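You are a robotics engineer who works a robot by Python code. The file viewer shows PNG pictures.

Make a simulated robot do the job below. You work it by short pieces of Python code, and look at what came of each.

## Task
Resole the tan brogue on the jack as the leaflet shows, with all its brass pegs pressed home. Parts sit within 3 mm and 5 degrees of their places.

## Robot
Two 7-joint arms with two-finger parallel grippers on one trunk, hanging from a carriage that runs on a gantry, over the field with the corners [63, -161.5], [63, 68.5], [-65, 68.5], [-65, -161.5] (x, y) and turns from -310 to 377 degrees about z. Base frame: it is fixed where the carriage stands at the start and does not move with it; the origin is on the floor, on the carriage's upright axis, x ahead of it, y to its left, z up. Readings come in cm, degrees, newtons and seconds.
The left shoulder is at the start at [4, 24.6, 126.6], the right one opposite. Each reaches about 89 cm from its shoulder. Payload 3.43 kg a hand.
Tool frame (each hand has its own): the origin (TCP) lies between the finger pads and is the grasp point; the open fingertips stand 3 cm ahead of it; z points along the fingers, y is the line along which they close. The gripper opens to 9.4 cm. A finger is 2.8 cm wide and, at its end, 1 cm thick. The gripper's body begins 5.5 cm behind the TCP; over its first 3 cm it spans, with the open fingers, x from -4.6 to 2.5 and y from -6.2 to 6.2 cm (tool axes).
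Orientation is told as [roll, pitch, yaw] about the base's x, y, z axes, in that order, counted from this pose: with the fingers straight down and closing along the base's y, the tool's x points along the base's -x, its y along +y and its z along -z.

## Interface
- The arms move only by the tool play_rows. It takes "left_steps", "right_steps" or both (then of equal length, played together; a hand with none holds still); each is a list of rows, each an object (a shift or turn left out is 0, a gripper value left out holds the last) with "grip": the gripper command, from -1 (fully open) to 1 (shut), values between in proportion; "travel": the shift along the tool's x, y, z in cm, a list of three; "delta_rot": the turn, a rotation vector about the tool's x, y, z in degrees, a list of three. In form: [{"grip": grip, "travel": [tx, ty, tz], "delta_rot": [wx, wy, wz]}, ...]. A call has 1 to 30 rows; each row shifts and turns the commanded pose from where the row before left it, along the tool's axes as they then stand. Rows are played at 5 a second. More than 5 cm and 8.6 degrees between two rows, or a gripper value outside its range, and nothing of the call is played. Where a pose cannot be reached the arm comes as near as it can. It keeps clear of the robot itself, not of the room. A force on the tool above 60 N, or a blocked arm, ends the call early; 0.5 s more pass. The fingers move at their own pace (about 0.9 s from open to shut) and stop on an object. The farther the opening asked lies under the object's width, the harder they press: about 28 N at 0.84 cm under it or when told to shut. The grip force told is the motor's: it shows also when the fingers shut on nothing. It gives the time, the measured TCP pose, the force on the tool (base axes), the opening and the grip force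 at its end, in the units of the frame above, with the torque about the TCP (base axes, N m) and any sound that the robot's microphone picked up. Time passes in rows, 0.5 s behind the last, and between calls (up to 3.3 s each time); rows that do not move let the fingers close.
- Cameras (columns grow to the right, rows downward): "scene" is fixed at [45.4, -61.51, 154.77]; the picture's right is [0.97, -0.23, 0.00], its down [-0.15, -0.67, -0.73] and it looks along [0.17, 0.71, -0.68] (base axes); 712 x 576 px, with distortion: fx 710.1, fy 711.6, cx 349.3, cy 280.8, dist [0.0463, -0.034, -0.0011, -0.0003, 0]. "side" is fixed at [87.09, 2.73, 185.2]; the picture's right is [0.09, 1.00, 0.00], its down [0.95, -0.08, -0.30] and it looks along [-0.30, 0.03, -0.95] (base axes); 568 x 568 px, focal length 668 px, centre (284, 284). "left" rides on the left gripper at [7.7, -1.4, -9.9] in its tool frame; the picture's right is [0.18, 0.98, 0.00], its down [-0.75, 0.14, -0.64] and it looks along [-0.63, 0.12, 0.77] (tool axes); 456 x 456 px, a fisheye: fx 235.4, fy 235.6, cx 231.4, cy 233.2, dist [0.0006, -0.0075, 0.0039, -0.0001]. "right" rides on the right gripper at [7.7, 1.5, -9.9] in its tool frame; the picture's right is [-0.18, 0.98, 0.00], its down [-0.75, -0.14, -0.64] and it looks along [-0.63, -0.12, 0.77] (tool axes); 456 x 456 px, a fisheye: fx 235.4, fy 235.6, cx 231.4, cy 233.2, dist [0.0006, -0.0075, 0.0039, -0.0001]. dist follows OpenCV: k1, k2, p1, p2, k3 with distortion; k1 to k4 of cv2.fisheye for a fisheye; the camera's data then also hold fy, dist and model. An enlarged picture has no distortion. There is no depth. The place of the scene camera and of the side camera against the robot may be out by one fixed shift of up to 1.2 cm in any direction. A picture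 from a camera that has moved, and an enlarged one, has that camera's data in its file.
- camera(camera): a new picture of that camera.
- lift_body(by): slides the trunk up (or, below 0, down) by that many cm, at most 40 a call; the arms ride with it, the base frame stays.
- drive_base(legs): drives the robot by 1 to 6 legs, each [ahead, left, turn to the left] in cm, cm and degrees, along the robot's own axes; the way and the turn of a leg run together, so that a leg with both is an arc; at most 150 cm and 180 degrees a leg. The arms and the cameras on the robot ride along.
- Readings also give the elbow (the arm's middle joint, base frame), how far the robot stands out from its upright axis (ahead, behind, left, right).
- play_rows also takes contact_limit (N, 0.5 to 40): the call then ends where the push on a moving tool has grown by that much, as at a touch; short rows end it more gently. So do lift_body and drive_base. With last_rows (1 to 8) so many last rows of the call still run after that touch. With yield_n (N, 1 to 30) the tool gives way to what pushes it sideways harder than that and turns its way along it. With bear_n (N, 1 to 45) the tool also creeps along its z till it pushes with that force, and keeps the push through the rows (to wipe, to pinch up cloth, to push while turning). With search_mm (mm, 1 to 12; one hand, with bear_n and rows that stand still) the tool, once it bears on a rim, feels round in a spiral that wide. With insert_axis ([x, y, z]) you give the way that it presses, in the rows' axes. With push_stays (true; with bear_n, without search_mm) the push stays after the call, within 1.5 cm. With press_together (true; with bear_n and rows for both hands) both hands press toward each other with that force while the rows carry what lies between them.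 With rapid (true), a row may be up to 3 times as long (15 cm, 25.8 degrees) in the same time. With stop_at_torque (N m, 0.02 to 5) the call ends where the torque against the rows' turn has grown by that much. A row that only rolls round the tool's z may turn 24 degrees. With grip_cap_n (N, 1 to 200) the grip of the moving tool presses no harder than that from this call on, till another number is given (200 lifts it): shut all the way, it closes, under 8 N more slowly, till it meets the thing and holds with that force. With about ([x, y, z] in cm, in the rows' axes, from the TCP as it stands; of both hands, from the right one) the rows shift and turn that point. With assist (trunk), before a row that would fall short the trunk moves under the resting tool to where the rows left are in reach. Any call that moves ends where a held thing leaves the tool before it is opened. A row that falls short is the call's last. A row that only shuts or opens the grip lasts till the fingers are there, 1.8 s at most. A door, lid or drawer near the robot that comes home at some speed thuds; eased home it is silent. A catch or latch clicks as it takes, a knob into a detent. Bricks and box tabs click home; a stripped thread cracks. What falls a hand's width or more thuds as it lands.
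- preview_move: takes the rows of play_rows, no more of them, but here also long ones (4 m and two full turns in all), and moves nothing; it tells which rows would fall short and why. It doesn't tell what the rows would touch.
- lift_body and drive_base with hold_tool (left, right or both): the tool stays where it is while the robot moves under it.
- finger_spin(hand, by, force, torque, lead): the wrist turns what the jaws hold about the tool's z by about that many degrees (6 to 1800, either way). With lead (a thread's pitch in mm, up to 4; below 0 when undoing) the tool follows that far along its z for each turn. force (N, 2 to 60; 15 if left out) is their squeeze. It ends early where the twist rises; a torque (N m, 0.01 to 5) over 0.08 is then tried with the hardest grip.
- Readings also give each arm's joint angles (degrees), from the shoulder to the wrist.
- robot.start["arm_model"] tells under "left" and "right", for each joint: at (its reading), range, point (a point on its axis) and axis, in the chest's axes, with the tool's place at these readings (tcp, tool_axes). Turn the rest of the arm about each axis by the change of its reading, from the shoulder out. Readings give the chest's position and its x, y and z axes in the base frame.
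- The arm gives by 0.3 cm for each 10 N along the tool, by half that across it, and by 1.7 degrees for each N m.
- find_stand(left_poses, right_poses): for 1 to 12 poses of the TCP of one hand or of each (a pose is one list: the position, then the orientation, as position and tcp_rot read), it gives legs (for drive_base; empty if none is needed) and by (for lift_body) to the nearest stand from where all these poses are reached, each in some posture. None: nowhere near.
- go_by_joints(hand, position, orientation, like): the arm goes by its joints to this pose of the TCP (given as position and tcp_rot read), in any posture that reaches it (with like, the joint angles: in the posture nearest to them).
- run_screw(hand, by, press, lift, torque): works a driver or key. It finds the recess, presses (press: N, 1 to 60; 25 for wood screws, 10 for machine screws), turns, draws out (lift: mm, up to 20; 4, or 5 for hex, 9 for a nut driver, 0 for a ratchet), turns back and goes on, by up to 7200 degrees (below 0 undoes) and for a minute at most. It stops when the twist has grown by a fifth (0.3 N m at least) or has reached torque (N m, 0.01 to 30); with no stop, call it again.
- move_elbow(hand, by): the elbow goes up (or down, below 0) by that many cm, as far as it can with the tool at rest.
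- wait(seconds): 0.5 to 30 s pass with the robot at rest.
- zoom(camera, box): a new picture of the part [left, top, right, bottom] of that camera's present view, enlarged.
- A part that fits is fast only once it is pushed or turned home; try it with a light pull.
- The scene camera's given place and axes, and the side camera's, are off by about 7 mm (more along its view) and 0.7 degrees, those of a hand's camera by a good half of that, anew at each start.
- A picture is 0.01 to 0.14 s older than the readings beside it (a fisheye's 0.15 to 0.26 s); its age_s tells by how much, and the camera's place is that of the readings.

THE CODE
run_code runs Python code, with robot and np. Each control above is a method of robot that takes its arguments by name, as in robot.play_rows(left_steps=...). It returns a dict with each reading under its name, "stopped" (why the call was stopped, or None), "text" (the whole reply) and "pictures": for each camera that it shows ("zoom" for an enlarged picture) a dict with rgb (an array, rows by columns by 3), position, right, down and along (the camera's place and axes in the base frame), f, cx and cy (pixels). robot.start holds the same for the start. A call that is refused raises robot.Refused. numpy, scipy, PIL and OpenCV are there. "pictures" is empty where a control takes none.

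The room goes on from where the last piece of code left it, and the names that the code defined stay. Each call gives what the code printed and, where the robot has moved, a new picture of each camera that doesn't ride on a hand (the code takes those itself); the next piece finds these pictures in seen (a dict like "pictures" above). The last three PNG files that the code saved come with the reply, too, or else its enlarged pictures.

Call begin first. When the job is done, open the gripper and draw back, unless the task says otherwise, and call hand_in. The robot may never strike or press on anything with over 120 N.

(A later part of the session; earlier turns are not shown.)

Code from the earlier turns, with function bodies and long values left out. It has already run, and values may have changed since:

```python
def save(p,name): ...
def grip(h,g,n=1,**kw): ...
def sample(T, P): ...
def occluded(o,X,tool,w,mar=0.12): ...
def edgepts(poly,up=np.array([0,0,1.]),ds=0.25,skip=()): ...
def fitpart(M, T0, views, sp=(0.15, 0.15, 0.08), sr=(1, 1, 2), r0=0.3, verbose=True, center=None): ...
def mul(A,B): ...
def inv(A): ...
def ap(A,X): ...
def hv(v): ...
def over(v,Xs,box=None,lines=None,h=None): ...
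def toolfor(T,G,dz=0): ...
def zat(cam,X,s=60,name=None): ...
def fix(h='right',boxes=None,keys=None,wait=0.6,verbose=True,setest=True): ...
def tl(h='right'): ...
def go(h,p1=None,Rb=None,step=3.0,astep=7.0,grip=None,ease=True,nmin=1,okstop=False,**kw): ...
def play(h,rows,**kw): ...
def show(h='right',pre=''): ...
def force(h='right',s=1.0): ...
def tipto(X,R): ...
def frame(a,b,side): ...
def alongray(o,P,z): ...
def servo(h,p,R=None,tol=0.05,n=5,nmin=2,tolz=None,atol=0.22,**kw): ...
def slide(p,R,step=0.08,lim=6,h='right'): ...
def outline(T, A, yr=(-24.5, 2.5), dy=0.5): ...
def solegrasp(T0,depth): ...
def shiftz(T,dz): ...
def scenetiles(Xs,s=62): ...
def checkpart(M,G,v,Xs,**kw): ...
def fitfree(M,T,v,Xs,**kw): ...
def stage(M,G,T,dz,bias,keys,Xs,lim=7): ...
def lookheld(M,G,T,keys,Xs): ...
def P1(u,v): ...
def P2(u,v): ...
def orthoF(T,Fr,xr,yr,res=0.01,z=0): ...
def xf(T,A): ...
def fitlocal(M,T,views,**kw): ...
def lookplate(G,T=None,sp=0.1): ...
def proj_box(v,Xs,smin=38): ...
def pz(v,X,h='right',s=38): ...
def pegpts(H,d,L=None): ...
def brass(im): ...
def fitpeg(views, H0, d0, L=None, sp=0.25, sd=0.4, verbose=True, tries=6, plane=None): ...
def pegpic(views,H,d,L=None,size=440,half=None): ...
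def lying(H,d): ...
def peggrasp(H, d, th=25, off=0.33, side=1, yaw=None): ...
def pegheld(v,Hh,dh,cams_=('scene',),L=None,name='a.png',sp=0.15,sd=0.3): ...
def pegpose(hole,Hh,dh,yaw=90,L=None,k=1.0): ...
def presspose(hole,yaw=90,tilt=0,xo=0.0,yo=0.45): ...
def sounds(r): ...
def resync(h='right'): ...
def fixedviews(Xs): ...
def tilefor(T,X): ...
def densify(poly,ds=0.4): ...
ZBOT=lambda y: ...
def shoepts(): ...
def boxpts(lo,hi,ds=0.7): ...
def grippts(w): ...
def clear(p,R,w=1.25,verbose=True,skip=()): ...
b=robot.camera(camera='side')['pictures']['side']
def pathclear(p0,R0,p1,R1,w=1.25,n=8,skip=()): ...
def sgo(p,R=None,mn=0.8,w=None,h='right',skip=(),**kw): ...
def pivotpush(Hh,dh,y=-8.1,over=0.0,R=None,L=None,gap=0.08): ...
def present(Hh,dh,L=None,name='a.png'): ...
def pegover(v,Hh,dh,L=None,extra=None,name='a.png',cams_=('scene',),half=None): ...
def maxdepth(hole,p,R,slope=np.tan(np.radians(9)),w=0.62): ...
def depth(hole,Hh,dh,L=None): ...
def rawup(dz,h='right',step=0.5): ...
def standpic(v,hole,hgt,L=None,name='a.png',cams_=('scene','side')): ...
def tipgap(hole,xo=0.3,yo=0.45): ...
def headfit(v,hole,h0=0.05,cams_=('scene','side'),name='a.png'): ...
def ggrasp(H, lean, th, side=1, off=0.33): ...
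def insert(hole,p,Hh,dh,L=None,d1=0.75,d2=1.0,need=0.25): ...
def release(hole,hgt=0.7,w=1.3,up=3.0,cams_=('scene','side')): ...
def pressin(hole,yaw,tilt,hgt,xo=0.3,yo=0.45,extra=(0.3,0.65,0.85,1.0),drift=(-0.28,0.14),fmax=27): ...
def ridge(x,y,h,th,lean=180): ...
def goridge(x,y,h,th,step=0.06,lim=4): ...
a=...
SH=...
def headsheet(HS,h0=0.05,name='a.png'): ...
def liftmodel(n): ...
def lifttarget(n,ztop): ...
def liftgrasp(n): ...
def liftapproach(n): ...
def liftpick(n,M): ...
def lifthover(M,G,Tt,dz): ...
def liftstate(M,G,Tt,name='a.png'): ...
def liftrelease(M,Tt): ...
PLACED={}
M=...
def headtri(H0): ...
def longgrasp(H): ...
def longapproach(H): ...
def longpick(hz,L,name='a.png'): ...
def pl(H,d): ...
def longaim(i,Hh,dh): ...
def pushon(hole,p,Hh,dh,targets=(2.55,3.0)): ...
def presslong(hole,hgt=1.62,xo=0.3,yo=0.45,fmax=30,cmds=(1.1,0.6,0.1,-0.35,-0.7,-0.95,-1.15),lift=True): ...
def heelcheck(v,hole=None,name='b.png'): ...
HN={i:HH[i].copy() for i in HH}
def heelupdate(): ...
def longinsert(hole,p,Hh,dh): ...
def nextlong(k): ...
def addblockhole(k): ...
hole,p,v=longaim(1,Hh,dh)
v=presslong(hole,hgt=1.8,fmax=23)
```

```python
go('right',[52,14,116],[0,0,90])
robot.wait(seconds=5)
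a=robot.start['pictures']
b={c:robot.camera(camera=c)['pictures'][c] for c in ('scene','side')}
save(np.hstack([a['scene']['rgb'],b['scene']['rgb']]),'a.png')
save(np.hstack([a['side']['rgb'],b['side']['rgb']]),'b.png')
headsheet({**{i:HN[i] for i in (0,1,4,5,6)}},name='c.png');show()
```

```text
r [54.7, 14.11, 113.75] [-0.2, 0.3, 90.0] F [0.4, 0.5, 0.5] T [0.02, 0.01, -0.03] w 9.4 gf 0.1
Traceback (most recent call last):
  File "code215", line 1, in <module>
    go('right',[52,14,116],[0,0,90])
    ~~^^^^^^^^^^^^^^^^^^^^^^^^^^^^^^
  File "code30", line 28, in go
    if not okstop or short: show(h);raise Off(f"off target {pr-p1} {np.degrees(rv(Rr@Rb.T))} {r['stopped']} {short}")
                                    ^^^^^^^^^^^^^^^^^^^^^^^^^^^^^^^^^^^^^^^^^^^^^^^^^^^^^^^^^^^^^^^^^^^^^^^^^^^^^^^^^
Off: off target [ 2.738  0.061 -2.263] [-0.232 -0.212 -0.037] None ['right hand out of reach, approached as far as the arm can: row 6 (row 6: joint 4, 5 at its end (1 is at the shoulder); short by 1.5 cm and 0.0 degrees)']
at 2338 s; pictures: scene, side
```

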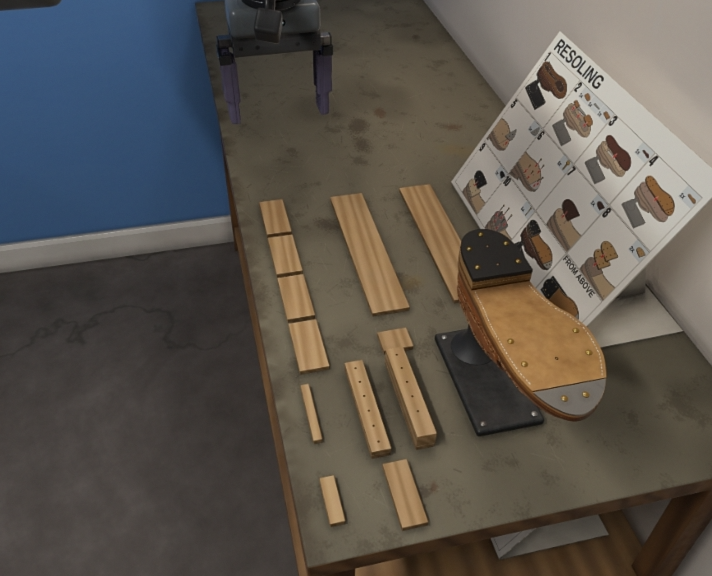

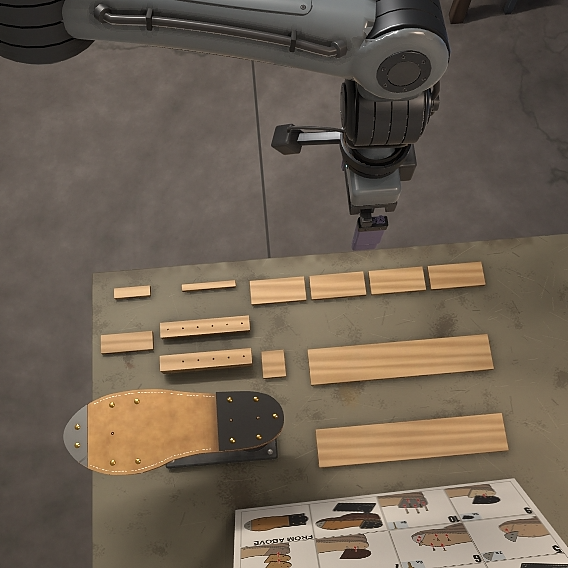

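```python
robot.wait(seconds=5)
a=robot.start['pictures']
b={c:robot.camera(camera=c)['pictures'][c] for c in ('scene','side')}
save(np.hstack([a['scene']['rgb'],b['scene']['rgb']]),'a.png')
save(np.hstack([a['side']['rgb'],b['side']['rgb']]),'b.png')
headsheet({**{i:HN[i] for i in (0,1,4,5,6)}},name='c.png');show()
```

```text
r [54.7, 14.11, 113.75] [-0.2, 0.3, 90.0] F [0.4, 0.5, 0.5] T [0.02, 0.01, -0.03] w 9.4 gf 0.1
at 2343 s; pictures: scene, side, a.png, b.png, c.png
```

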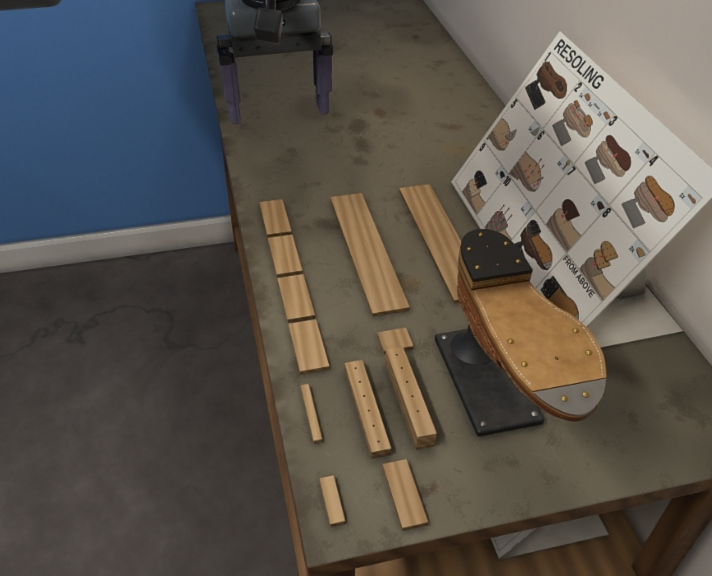

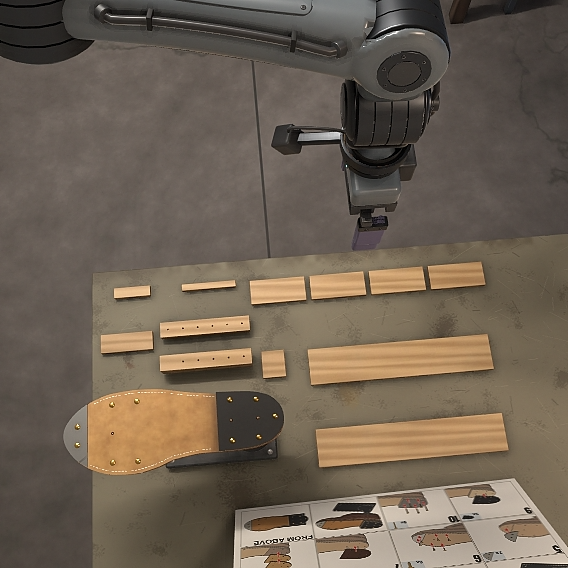

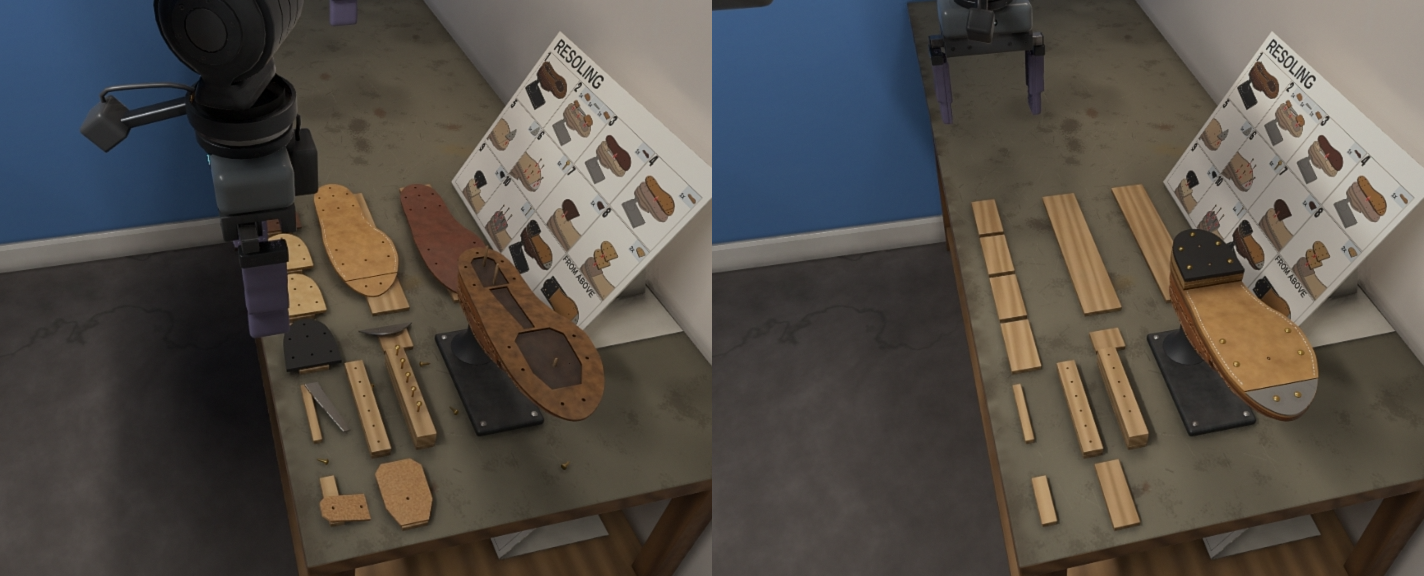

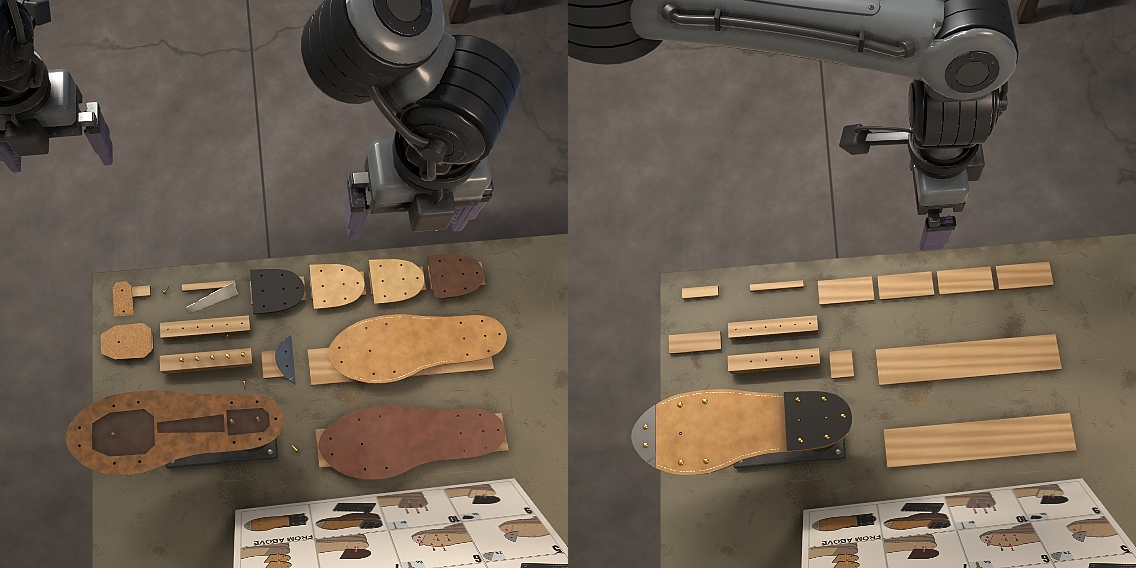

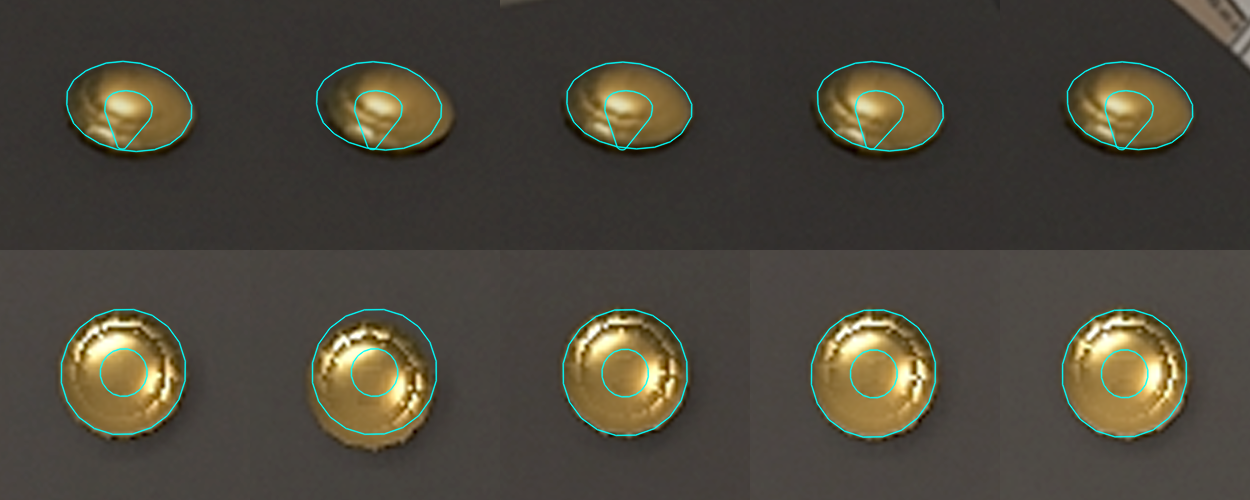

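Request:
hand_in()

```text
Handed in.
```

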